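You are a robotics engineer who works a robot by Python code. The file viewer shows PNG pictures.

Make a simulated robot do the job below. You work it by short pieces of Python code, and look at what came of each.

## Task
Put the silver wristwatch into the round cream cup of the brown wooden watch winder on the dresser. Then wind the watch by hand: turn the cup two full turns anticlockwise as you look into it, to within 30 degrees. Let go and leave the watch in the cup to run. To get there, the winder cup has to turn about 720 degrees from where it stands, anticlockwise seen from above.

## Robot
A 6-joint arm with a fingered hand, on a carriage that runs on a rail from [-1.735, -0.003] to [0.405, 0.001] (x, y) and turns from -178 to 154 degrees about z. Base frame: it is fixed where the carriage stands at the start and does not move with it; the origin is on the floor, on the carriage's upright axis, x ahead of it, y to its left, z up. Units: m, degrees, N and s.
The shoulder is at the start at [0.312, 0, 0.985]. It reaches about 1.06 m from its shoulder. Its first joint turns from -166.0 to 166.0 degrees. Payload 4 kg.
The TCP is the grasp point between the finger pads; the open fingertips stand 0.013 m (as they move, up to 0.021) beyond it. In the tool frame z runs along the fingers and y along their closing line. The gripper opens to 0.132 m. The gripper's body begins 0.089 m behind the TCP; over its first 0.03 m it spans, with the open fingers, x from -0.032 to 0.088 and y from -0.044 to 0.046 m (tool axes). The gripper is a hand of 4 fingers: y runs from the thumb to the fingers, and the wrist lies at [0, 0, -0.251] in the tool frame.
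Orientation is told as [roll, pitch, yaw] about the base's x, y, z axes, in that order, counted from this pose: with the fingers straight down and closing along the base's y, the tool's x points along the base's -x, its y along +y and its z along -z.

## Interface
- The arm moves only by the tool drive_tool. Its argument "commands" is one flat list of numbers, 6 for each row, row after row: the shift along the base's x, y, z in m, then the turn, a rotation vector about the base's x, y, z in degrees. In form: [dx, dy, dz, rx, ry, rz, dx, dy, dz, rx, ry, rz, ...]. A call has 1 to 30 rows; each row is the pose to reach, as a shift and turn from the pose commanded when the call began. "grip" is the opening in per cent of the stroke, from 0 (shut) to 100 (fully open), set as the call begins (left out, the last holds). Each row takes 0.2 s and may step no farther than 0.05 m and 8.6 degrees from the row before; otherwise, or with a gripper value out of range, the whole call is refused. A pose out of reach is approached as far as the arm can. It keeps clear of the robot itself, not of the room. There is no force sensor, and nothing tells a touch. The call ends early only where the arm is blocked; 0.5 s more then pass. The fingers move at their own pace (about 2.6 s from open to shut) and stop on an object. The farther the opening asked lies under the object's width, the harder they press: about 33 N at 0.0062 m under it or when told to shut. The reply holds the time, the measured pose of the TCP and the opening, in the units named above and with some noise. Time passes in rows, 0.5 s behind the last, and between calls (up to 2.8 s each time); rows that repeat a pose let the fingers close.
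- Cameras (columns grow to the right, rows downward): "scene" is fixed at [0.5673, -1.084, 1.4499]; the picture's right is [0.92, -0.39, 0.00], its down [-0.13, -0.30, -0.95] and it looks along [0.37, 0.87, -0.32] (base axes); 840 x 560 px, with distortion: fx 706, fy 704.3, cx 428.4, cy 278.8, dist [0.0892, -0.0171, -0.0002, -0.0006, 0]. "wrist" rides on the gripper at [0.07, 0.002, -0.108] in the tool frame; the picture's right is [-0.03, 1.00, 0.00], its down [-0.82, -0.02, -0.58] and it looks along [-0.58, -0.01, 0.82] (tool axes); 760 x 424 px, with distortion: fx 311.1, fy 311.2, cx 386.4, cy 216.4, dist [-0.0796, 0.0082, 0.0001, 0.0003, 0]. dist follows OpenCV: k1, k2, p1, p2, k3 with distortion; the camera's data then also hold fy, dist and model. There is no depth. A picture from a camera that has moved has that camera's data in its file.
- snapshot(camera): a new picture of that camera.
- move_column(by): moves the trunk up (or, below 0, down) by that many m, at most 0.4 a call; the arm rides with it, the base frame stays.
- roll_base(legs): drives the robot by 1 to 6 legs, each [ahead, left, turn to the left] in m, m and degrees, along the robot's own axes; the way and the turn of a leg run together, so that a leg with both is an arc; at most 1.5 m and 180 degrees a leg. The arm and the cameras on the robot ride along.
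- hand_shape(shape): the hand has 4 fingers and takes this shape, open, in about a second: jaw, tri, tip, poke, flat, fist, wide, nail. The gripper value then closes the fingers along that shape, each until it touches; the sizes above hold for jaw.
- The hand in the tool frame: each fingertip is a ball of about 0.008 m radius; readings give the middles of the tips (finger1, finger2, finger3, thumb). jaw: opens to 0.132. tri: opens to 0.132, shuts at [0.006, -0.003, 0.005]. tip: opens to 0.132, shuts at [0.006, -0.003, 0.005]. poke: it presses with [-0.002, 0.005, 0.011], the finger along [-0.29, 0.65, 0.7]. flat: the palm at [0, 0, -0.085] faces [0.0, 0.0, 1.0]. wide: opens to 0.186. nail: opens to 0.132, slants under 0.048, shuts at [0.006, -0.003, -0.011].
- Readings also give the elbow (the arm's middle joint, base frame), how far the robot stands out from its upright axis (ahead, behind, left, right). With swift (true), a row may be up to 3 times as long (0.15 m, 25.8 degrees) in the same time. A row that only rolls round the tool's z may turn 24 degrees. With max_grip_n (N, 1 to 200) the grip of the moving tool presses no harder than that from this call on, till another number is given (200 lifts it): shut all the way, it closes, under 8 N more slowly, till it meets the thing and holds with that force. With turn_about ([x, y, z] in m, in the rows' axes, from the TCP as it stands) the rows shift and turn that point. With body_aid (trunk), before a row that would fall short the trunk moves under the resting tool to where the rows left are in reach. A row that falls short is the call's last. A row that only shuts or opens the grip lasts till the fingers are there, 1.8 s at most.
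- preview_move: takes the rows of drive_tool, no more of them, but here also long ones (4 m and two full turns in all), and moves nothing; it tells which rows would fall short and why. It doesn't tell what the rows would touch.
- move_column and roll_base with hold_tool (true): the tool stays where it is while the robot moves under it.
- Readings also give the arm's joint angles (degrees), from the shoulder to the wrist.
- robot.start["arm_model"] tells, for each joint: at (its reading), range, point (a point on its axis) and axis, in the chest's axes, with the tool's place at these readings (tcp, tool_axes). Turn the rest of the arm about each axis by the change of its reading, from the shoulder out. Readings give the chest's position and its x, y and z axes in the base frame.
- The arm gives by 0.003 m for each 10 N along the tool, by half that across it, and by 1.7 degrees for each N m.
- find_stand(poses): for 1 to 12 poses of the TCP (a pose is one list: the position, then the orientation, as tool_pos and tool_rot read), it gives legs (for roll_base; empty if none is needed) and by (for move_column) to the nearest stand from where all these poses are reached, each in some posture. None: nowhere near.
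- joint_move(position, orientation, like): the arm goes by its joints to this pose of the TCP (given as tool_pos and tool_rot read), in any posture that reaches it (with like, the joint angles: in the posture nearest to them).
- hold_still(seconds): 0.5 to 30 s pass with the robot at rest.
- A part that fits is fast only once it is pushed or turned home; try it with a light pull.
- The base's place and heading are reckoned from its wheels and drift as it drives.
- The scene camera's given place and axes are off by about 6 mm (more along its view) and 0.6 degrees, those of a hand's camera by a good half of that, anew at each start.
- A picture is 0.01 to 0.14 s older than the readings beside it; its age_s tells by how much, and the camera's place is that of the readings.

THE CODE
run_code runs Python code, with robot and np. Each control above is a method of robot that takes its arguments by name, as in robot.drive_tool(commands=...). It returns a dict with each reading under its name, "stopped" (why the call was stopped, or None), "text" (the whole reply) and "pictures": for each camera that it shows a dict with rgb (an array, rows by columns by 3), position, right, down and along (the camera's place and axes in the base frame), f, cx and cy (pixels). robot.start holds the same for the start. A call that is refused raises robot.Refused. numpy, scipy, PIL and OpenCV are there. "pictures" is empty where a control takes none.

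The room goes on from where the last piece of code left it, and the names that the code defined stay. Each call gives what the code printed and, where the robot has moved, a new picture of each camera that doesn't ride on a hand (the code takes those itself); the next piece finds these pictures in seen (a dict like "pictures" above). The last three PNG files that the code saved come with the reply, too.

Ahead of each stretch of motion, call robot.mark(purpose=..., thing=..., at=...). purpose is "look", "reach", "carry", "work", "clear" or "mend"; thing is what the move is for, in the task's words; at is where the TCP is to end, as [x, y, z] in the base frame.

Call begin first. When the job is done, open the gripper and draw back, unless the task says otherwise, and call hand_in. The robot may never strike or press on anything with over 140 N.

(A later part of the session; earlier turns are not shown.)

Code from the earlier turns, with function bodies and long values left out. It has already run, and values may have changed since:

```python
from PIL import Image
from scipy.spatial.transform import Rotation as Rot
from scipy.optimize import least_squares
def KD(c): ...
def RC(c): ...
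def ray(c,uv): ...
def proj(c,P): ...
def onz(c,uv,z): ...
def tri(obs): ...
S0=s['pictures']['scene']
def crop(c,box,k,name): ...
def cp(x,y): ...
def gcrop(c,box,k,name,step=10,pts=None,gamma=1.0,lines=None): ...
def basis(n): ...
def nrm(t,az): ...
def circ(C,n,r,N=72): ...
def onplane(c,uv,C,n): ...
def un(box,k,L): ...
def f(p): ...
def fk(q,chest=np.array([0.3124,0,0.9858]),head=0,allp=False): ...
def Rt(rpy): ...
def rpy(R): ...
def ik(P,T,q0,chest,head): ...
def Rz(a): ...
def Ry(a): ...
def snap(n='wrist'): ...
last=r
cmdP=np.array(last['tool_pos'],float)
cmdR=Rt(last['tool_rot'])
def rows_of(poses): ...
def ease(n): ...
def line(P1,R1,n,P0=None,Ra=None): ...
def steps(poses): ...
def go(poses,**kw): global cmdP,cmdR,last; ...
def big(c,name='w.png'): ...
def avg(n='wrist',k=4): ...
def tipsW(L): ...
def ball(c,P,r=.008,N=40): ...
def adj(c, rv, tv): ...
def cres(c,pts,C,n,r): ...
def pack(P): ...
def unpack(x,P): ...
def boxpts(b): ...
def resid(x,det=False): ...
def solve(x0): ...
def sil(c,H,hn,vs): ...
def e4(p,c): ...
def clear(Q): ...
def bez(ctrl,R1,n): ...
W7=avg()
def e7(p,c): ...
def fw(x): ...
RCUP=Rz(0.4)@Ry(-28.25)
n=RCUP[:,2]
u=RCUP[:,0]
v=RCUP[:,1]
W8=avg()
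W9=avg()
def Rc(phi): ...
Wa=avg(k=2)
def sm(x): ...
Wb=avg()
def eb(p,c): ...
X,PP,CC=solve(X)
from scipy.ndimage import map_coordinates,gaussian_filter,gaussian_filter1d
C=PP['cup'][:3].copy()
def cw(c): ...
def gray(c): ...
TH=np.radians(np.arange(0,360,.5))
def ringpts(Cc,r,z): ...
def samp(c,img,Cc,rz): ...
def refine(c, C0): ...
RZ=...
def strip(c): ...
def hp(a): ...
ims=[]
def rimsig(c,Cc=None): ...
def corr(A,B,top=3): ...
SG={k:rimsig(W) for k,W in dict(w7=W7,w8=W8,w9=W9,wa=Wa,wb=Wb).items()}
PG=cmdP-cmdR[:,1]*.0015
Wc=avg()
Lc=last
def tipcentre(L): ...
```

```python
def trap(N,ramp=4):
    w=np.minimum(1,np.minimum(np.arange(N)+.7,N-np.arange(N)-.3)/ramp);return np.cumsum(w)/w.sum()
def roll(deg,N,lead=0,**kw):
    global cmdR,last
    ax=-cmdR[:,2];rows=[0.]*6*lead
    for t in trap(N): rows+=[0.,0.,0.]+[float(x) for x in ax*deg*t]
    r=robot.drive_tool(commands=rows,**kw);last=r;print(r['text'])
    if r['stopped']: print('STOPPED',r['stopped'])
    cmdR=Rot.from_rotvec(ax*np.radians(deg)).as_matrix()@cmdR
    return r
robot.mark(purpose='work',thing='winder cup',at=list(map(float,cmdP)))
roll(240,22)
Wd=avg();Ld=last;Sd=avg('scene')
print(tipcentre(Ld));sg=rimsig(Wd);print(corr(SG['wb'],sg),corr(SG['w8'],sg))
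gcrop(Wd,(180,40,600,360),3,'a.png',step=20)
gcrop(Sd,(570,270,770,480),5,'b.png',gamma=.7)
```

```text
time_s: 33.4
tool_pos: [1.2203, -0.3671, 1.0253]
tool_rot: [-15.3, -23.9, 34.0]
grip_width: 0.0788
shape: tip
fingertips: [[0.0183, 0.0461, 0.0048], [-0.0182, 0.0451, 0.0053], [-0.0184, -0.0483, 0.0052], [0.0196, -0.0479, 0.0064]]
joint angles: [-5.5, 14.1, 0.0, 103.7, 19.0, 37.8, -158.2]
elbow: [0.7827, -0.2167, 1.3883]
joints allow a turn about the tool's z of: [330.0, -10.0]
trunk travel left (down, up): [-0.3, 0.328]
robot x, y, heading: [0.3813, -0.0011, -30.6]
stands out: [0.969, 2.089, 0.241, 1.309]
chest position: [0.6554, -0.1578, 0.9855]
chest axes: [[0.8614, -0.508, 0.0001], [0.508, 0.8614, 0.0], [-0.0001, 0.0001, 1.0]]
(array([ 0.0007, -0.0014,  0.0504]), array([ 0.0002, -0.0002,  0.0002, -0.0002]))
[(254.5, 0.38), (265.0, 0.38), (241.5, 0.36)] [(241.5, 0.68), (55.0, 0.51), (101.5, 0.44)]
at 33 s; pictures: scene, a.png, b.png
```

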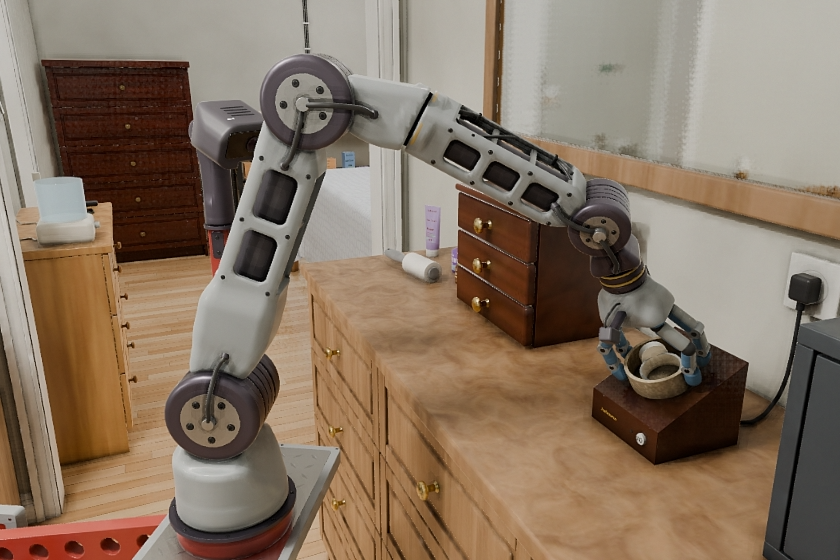

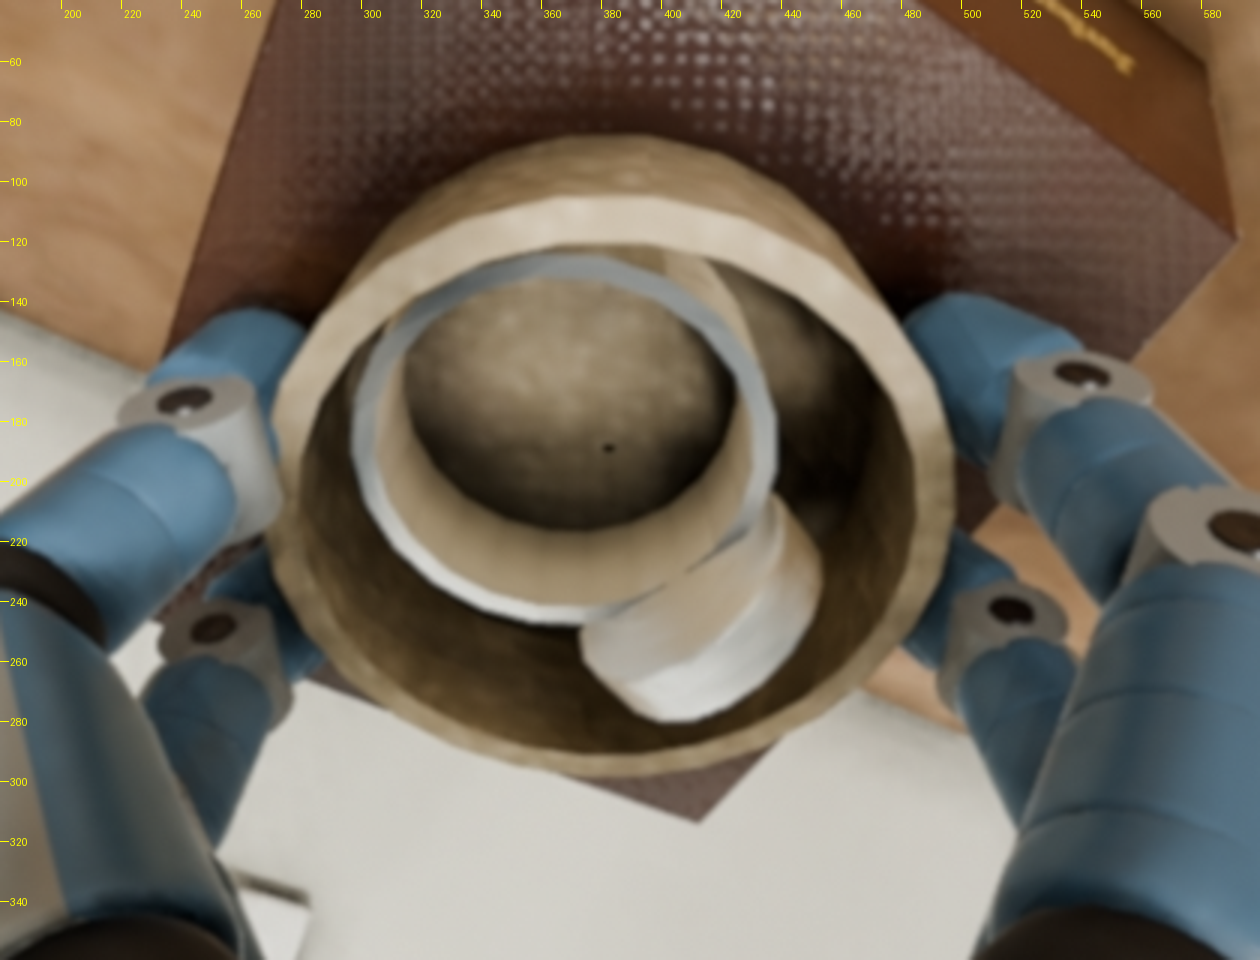

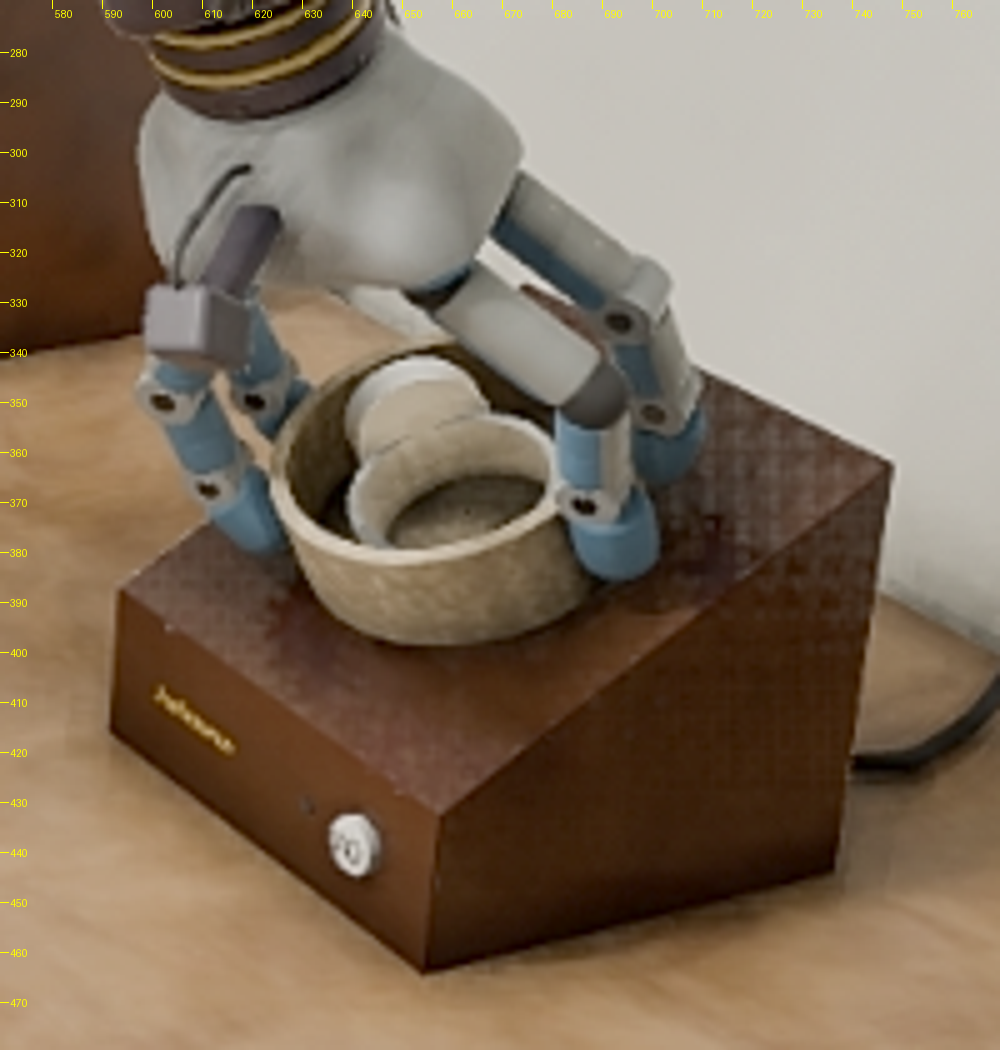

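```python
robot.mark(purpose='reach',thing='winder cup',at=list(map(float,cmdP)))
roll(-240,16,lead=3,grip=82)
We=avg();Le=last
SG['wd']=sg;SG['wc']=rimsig(Wc);SG['we']=rimsig(We)
for k in ('wb','w8','w9','wd'): print(k,corr(SG[k],SG['we']))
gcrop(We,(180,40,600,360),3,'a.png',step=20)
```

```text
time_s: 38.9
tool_pos: [1.2229, -0.366, 1.0263]
tool_rot: [-15.1, 24.1, 146.8]
grip_width: 0.1081
shape: tip
fingertips: [[0.0183, 0.0614, 0.0059], [-0.0176, 0.0618, 0.0055], [-0.0181, -0.0622, 0.0049], [0.0186, -0.0617, 0.0045]]
joint angles: [-5.4, 14.2, 0.0, 103.4, 19.2, 38.1, 82.1]
elbow: [0.7827, -0.2175, 1.3878]
joints allow a turn about the tool's z of: [90.0, -250.0]
trunk travel left (down, up): [-0.3, 0.328]
robot x, y, heading: [0.3813, -0.0011, -30.6]
stands out: [0.942, 2.089, 0.241, 1.309]
chest position: [0.6555, -0.1578, 0.9855]
chest axes: [[0.8614, -0.5079, 0.0], [0.5079, 0.8614, 0.0], [0.0, 0.0, 1.0]]
wb [(240.5, 0.62), (253.0, 0.31), (264.5, 0.3)]
w8 [(240.5, 0.72), (228.5, 0.44), (216.5, 0.44)]
w9 [(241.0, 0.75), (216.5, 0.36), (253.0, 0.35)]
wd [(359.5, 0.65), (78.5, 0.37), (255.5, 0.35)]
at 39 s; pictures: scene, a.png
```

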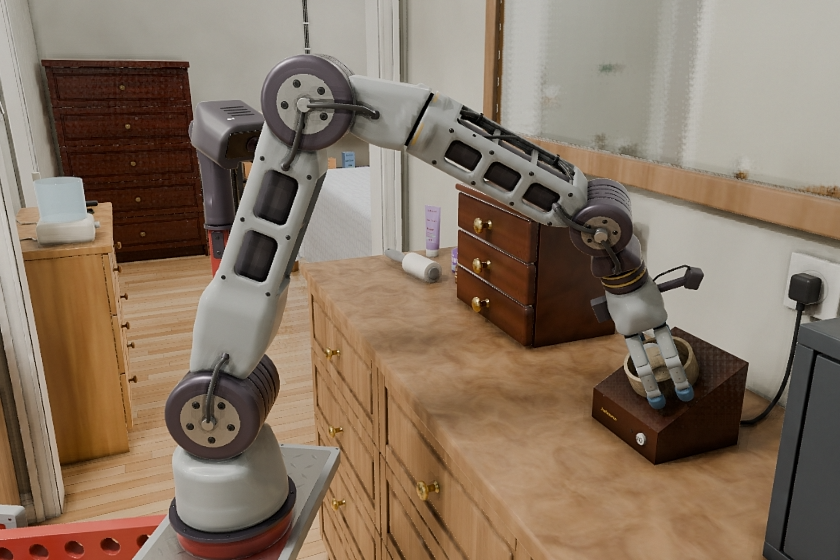

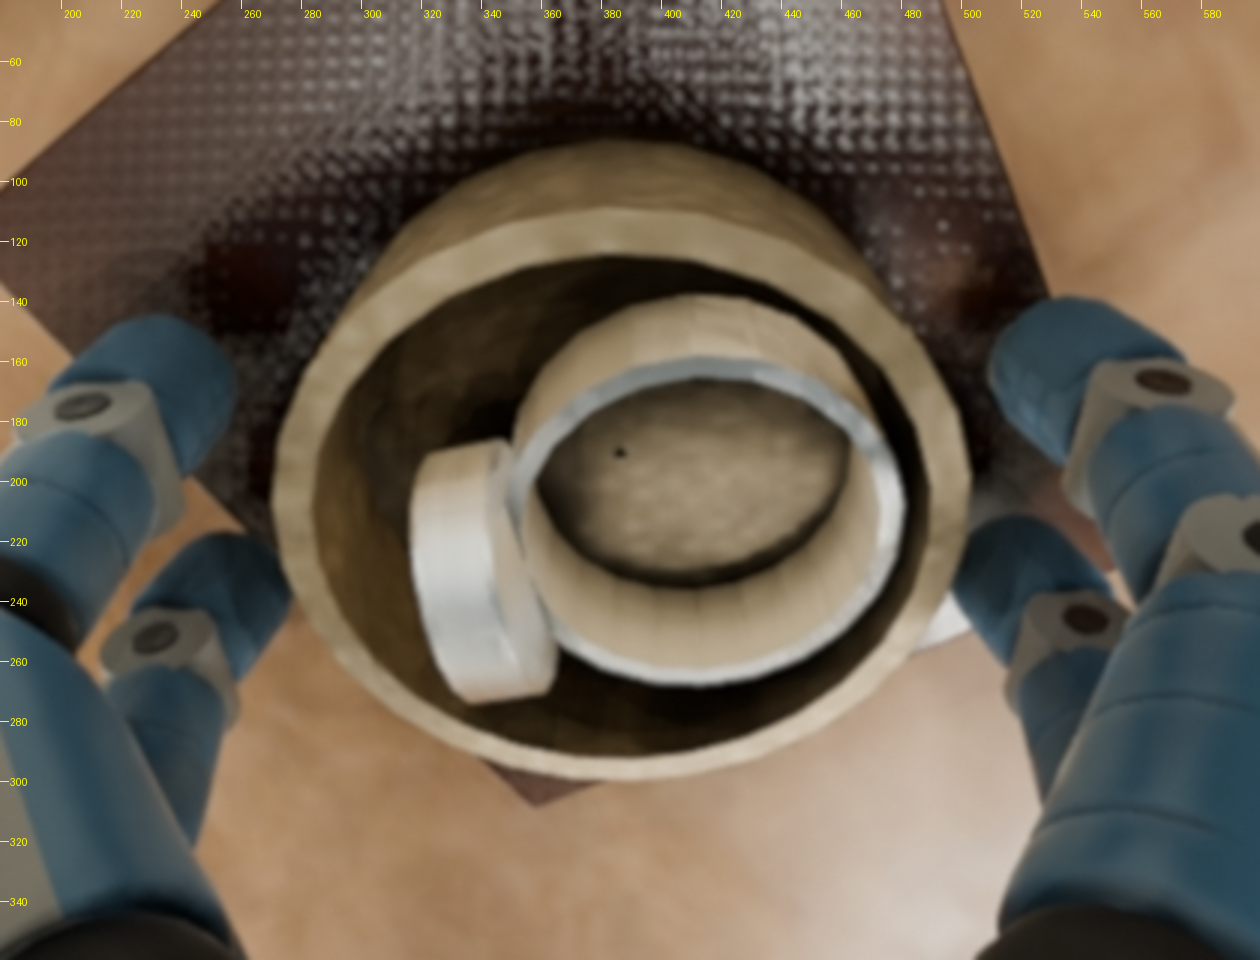

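```python
robot.mark(purpose='work',thing='winder cup',at=list(map(float,cmdP)))
roll(240,22,lead=4,grip=58)
Wf=avg();Lf=last;SG['wf']=rimsig(Wf);print(tipcentre(Lf))
for k in ('wb','w8','w9','we'): print(k,corr(SG[k],SG['wf']))
gcrop(Wf,(180,40,600,360),3,'a.png',step=20)
```

```text
time_s: 45.8
tool_pos: [1.2226, -0.3658, 1.0261]
tool_rot: [-15.1, -23.9, 33.8]
grip_width: 0.0808
shape: tip
fingertips: [[0.0178, 0.0482, 0.0057], [-0.0173, 0.0478, 0.005], [-0.0181, -0.0495, 0.0049], [0.0194, -0.0489, 0.0055]]
joint angles: [-5.5, 14.2, 0.0, 103.5, 19.1, 38.1, -158.2]
elbow: [0.7827, -0.2175, 1.3878]
joints allow a turn about the tool's z of: [330.0, -10.0]
trunk travel left (down, up): [-0.3, 0.328]
robot x, y, heading: [0.3813, -0.0011, -30.6]
stands out: [0.971, 2.089, 0.241, 1.309]
chest position: [0.6556, -0.1579, 0.9855]
chest axes: [[0.8614, -0.5079, 0.0], [0.5079, 0.8614, 0.0], [0.0, 0.0, 1.0]]
(array([ 0.0003, -0.0008,  0.0519]), array([ 0.0002, -0.0002,  0.0002, -0.0002]))
wb [(121.0, 0.69), (295.0, 0.33), (218.5, 0.26)]
w8 [(120.5, 0.71), (269.5, 0.33), (283.5, 0.3)]
w9 [(122.0, 0.59), (296.0, 0.28), (269.5, 0.26)]
we [(254.0, 0.37), (265.5, 0.32), (298.5, 0.3)]
at 46 s; pictures: scene, a.png
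```

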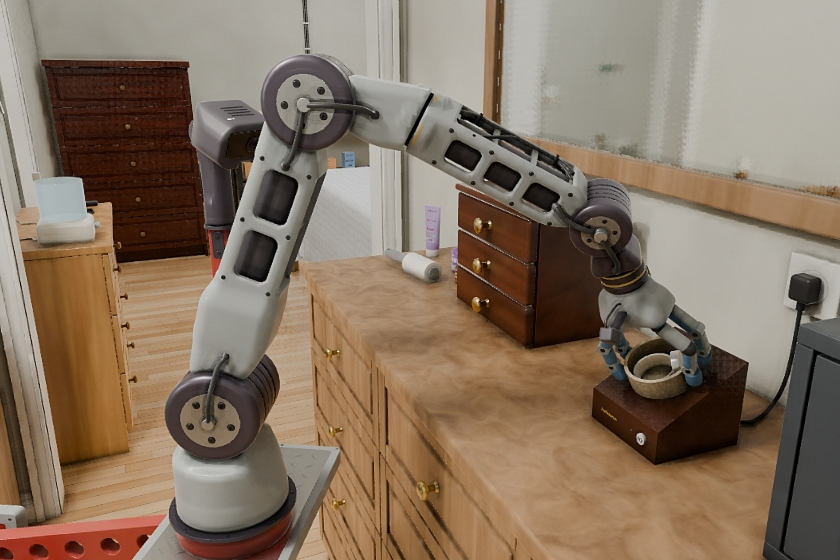

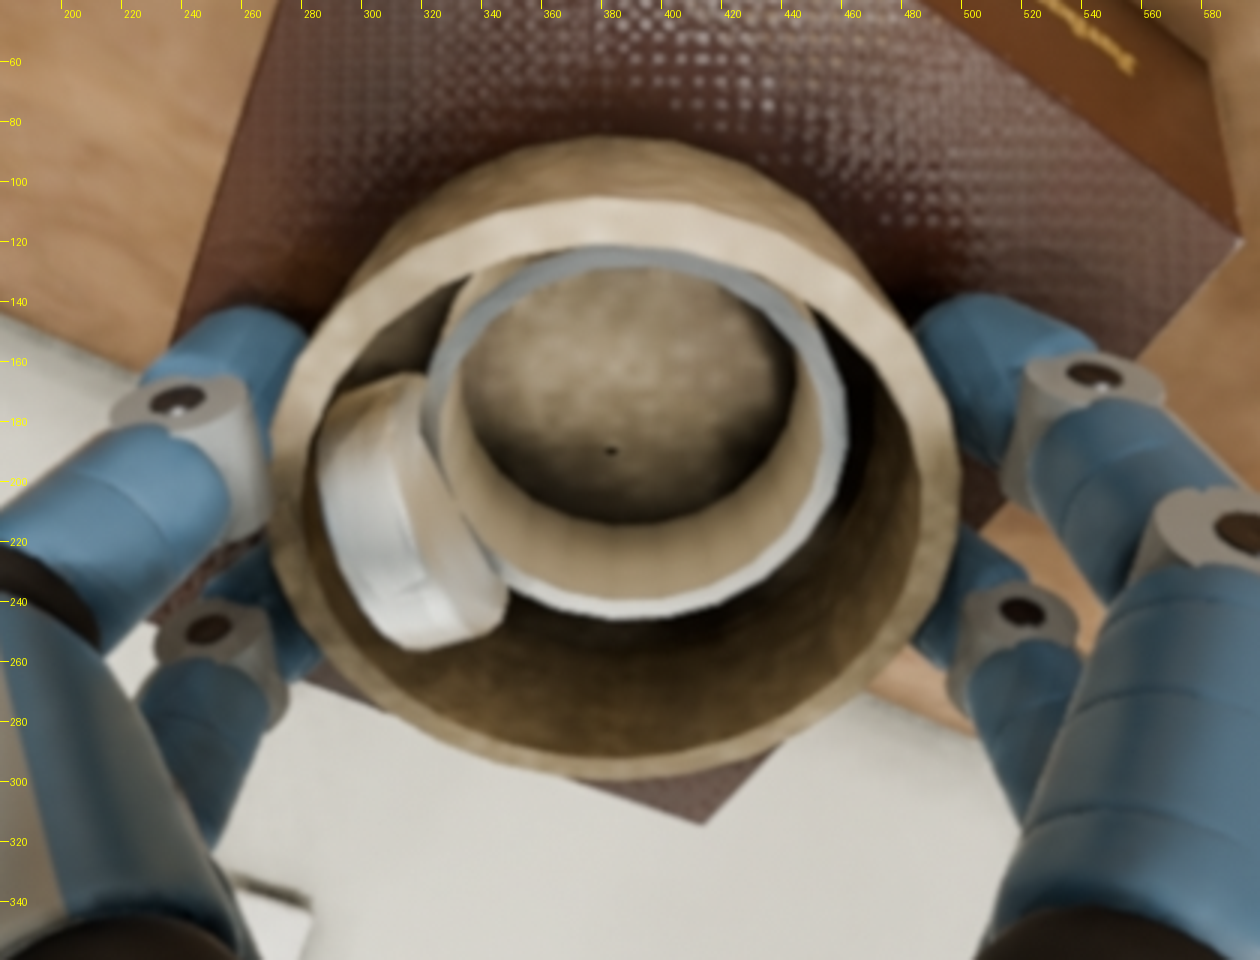

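```python
robot.mark(purpose='reach',thing='winder cup',at=list(map(float,cmdP)))
roll(-240,16,lead=3,grip=82)
Wg=avg();Lg=last;SG['wg']=rimsig(Wg)
for k in ('wb','w8','w9','wf'): print(k,corr(SG[k],SG['wg']))
gcrop(Wg,(180,40,600,360),3,'a.png',step=20)
```

```text
time_s: 51.4
tool_pos: [1.2204, -0.3666, 1.0268]
tool_rot: [-15.0, 24.4, 147.0]
grip_width: 0.1084
shape: tip
fingertips: [[0.0185, 0.0629, 0.0056], [-0.0184, 0.062, 0.0059], [-0.0183, -0.0623, 0.005], [0.0193, -0.0624, 0.0048]]
joint angles: [-5.4, 14.0, 0.0, 103.8, 19.3, 37.8, 82.0]
elbow: [0.783, -0.2154, 1.3857]
joints allow a turn about the tool's z of: [90.0, -250.0]
trunk travel left (down, up): [-0.3, 0.328]
robot x, y, heading: [0.3813, -0.0011, -30.6]
stands out: [0.94, 2.089, 0.241, 1.309]
chest position: [0.6555, -0.1579, 0.9855]
chest axes: [[0.8614, -0.5079, 0.0], [0.5079, 0.8614, 0.0], [0.0, 0.0, 1.0]]
wb [(121.0, 0.69), (292.5, 0.29), (270.0, 0.27)]
w8 [(90.5, 0.33), (199.5, 0.29), (293.0, 0.27)]
w9 [(56.5, 0.35), (183.5, 0.32), (210.5, 0.31)]
wf [(359.5, 0.53), (87.5, 0.31), (159.5, 0.3)]
at 51 s; pictures: scene, a.png
```

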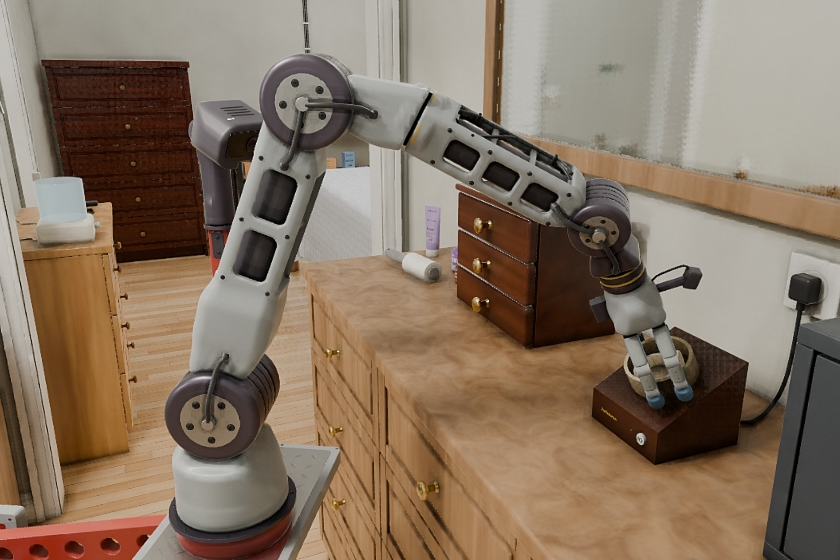

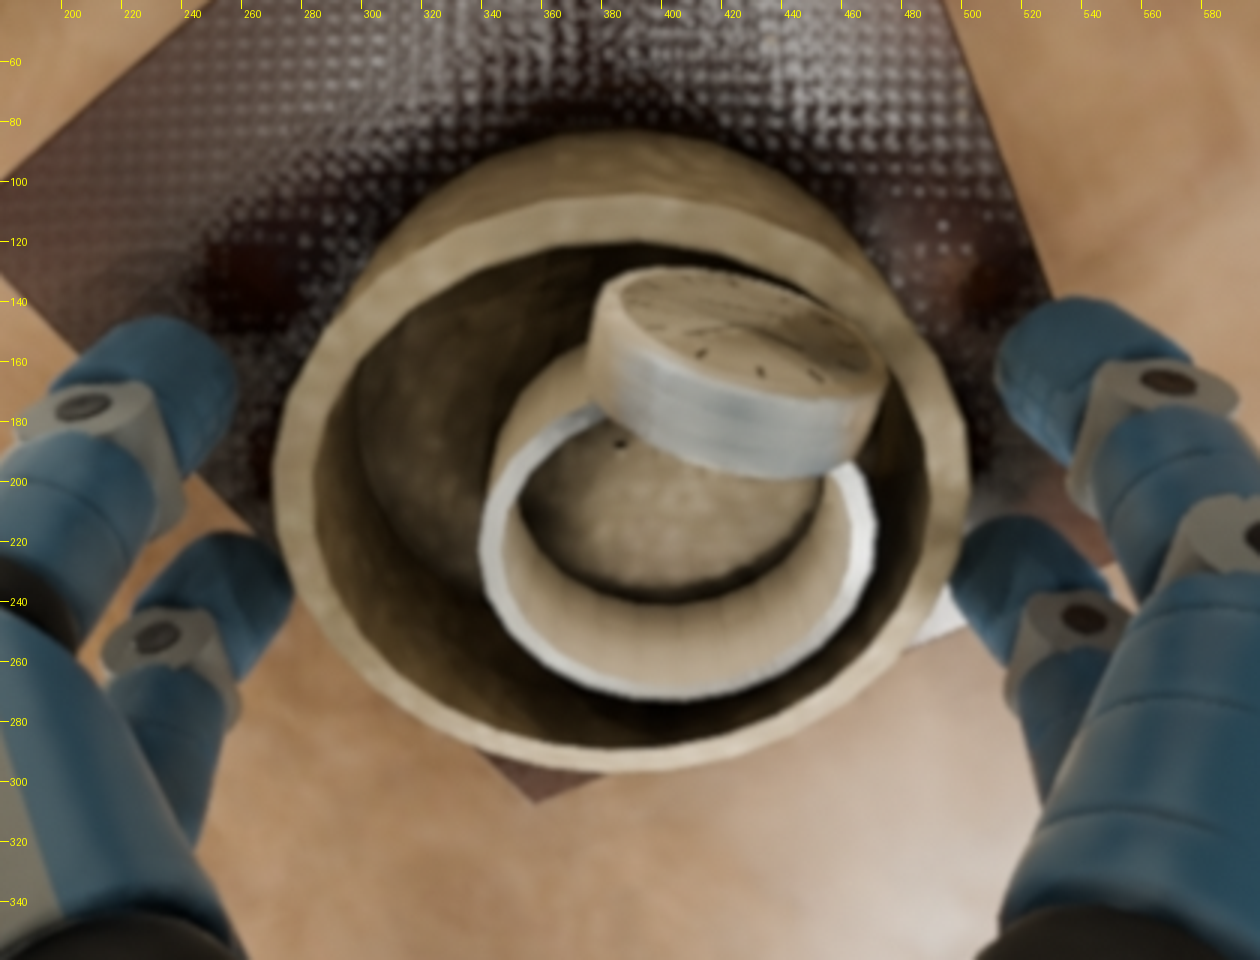

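```python
robot.mark(purpose='work',thing='winder cup',at=list(map(float,cmdP)))
roll(239,22,lead=4,grip=58)
Wh=avg();Lh=last;SG['wh']=rimsig(Wh);print(tipcentre(Lh))
for k in ('wb','w7','w8','w9','wg'): print(k,corr(SG[k],SG['wh']))
gcrop(Wh,(180,40,600,360),3,'a.png',step=20)
```

```text
time_s: 58.1
tool_pos: [1.2213, -0.3656, 1.0272]
tool_rot: [-14.7, -24.6, 32.7]
grip_width: 0.0788
shape: tip
fingertips: [[0.0176, 0.0458, 0.0056], [-0.0179, 0.0461, 0.0047], [-0.0179, -0.0472, 0.0042], [0.0194, -0.0493, 0.006]]
joint angles: [-5.5, 14.1, 0.0, 103.6, 19.3, 38.0, -157.3]
elbow: [0.7831, -0.2151, 1.3876]
joints allow a turn about the tool's z of: [330.0, -10.0]
trunk travel left (down, up): [-0.3, 0.328]
robot x, y, heading: [0.3813, -0.0011, -30.6]
stands out: [0.969, 2.089, 0.241, 1.309]
chest position: [0.6556, -0.1577, 0.9855]
chest axes: [[0.8615, -0.5078, 0.0], [0.5078, 0.8615, -0.0001], [0.0, 0.0001, 1.0]]
(array([ 0.0015, -0.0013,  0.0505]), array([-0.0007,  0.0007, -0.0007,  0.0007]))
wb [(358.5, 0.58), (44.5, 0.24), (262.5, 0.23)]
w7 [(359.0, 0.52), (347.0, 0.38), (184.0, 0.37)]
w8 [(358.5, 0.64), (147.0, 0.44), (346.5, 0.31)]
w9 [(359.5, 0.56), (146.5, 0.46), (226.5, 0.31)]
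wg [(238.5, 0.35), (112.0, 0.28), (77.0, 0.26)]
at 58 s; pictures: scene, a.png
```

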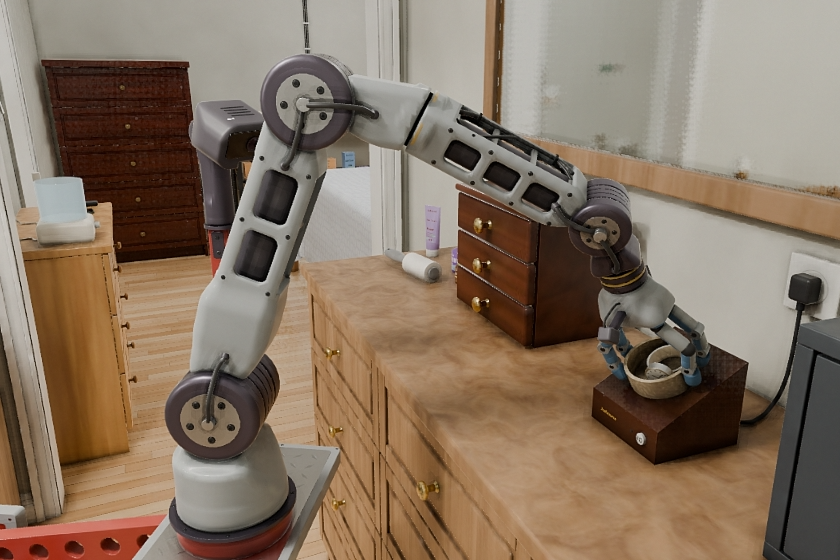

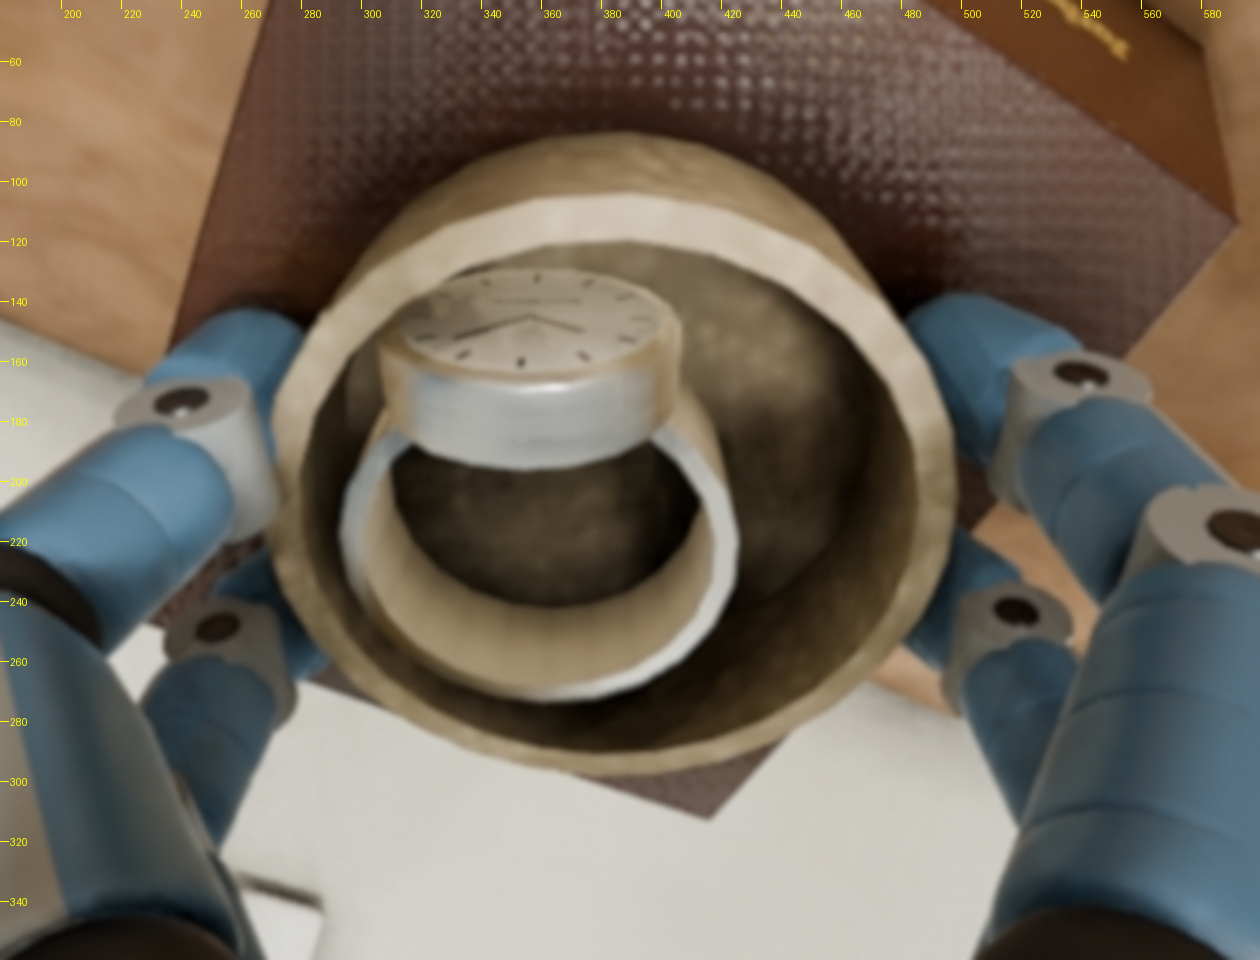

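```python
tgt=cmdP+n*.15
robot.mark(purpose='clear',thing='winder cup',at=list(map(float,tgt)))
go([(cmdP,cmdR)]*3+line(tgt,cmdR,9),grip=100)
Wi=avg();Si=avg('scene');SG['wi']=rimsig(Wi)
for k in ('wb','w7','w8','w9','wh'): print(k,corr(SG[k],SG['wi']))
gcrop(Wi,(260,0,520,200),4,'a.png',step=20)
a=np.hstack([S0['rgb'][300:510,570:790],Si['rgb'][300:510,570:790]])
Image.fromarray(a).resize((1540,735),Image.LANCZOS).save('b.png')
```

```text
time_s: 62.6
tool_pos: [1.1498, -0.3678, 1.1584]
tool_rot: [-14.5, -24.5, 32.4]
grip_width: 0.1312
shape: tip
fingertips: [[0.0184, 0.0744, 0.0043], [-0.0175, 0.0744, 0.0045], [-0.0173, -0.0739, 0.0056], [0.0176, -0.0742, 0.0048]]
joint angles: [-1.3, 1.9, 0.0, 98.4, 16.4, 55.9, -154.9]
elbow: [0.7056, -0.185, 1.4101]
joints allow a turn about the tool's z of: [320.0, -10.0]
trunk travel left (down, up): [-0.3, 0.328]
robot x, y, heading: [0.3813, -0.0011, -30.6]
stands out: [0.929, 2.089, 0.241, 1.309]
chest position: [0.6555, -0.1579, 0.9855]
chest axes: [[0.8614, -0.5079, 0.0], [0.5079, 0.8614, 0.0], [0.0, 0.0, 1.0]]
cmd [ 1.1495 -0.3664  1.1585] [-14.6009 -24.4548  32.5806]
wb [(358.5, 0.62), (264.5, 0.55), (145.0, 0.33)]
w7 [(359.0, 0.71), (36.0, 0.55), (24.0, 0.48)]
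w8 [(358.5, 0.71), (264.5, 0.54), (68.5, 0.47)]
w9 [(359.0, 0.74), (264.0, 0.51), (334.5, 0.4)]
wh [(0.5, 0.59), (211.5, 0.53), (24.0, 0.32)]
at 63 s; pictures: scene, a.png, b.png
```

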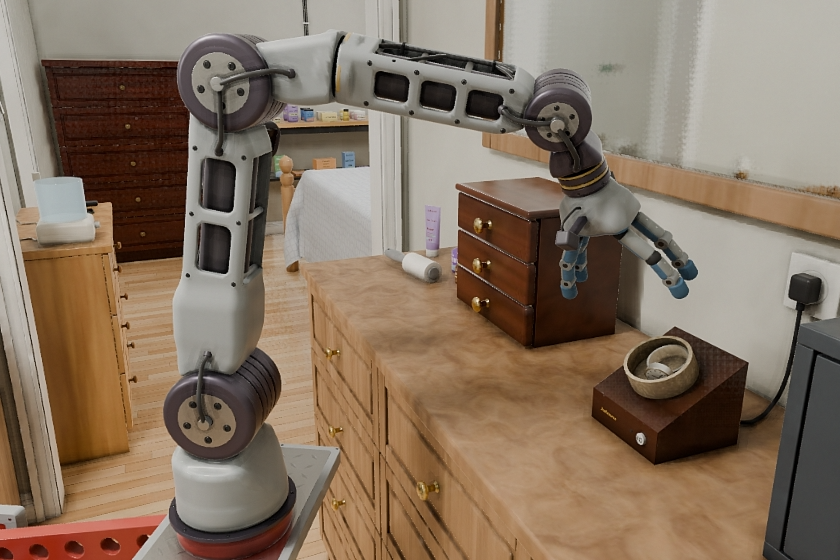

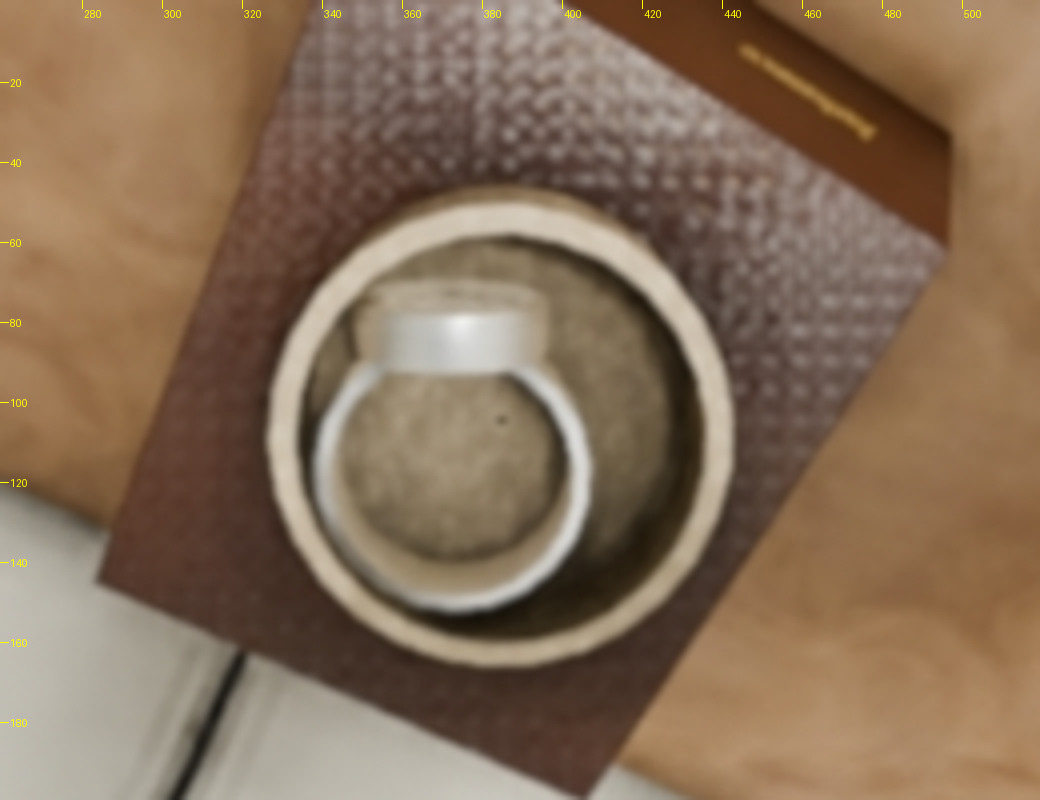

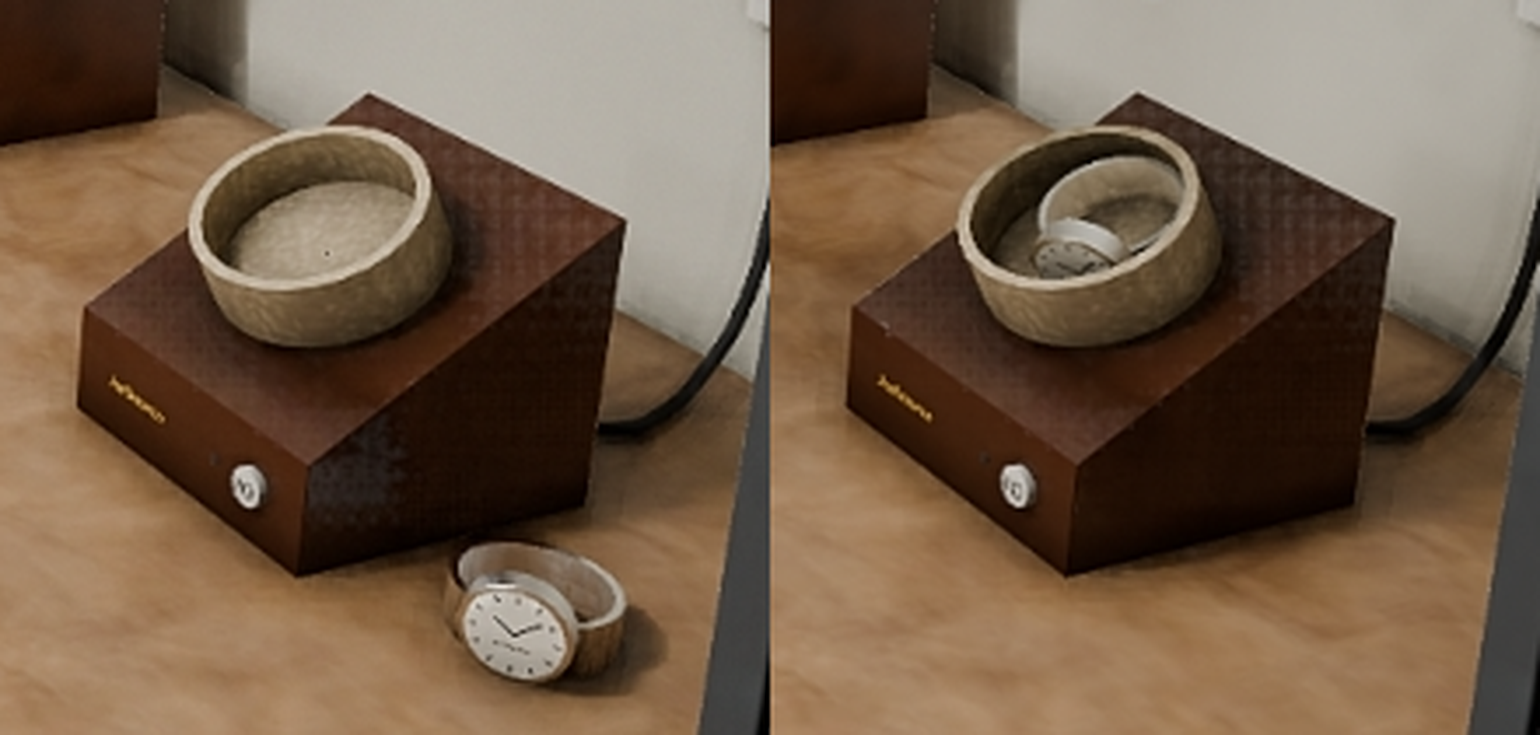

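Request:
hand_in()

```text
Handed in.
```

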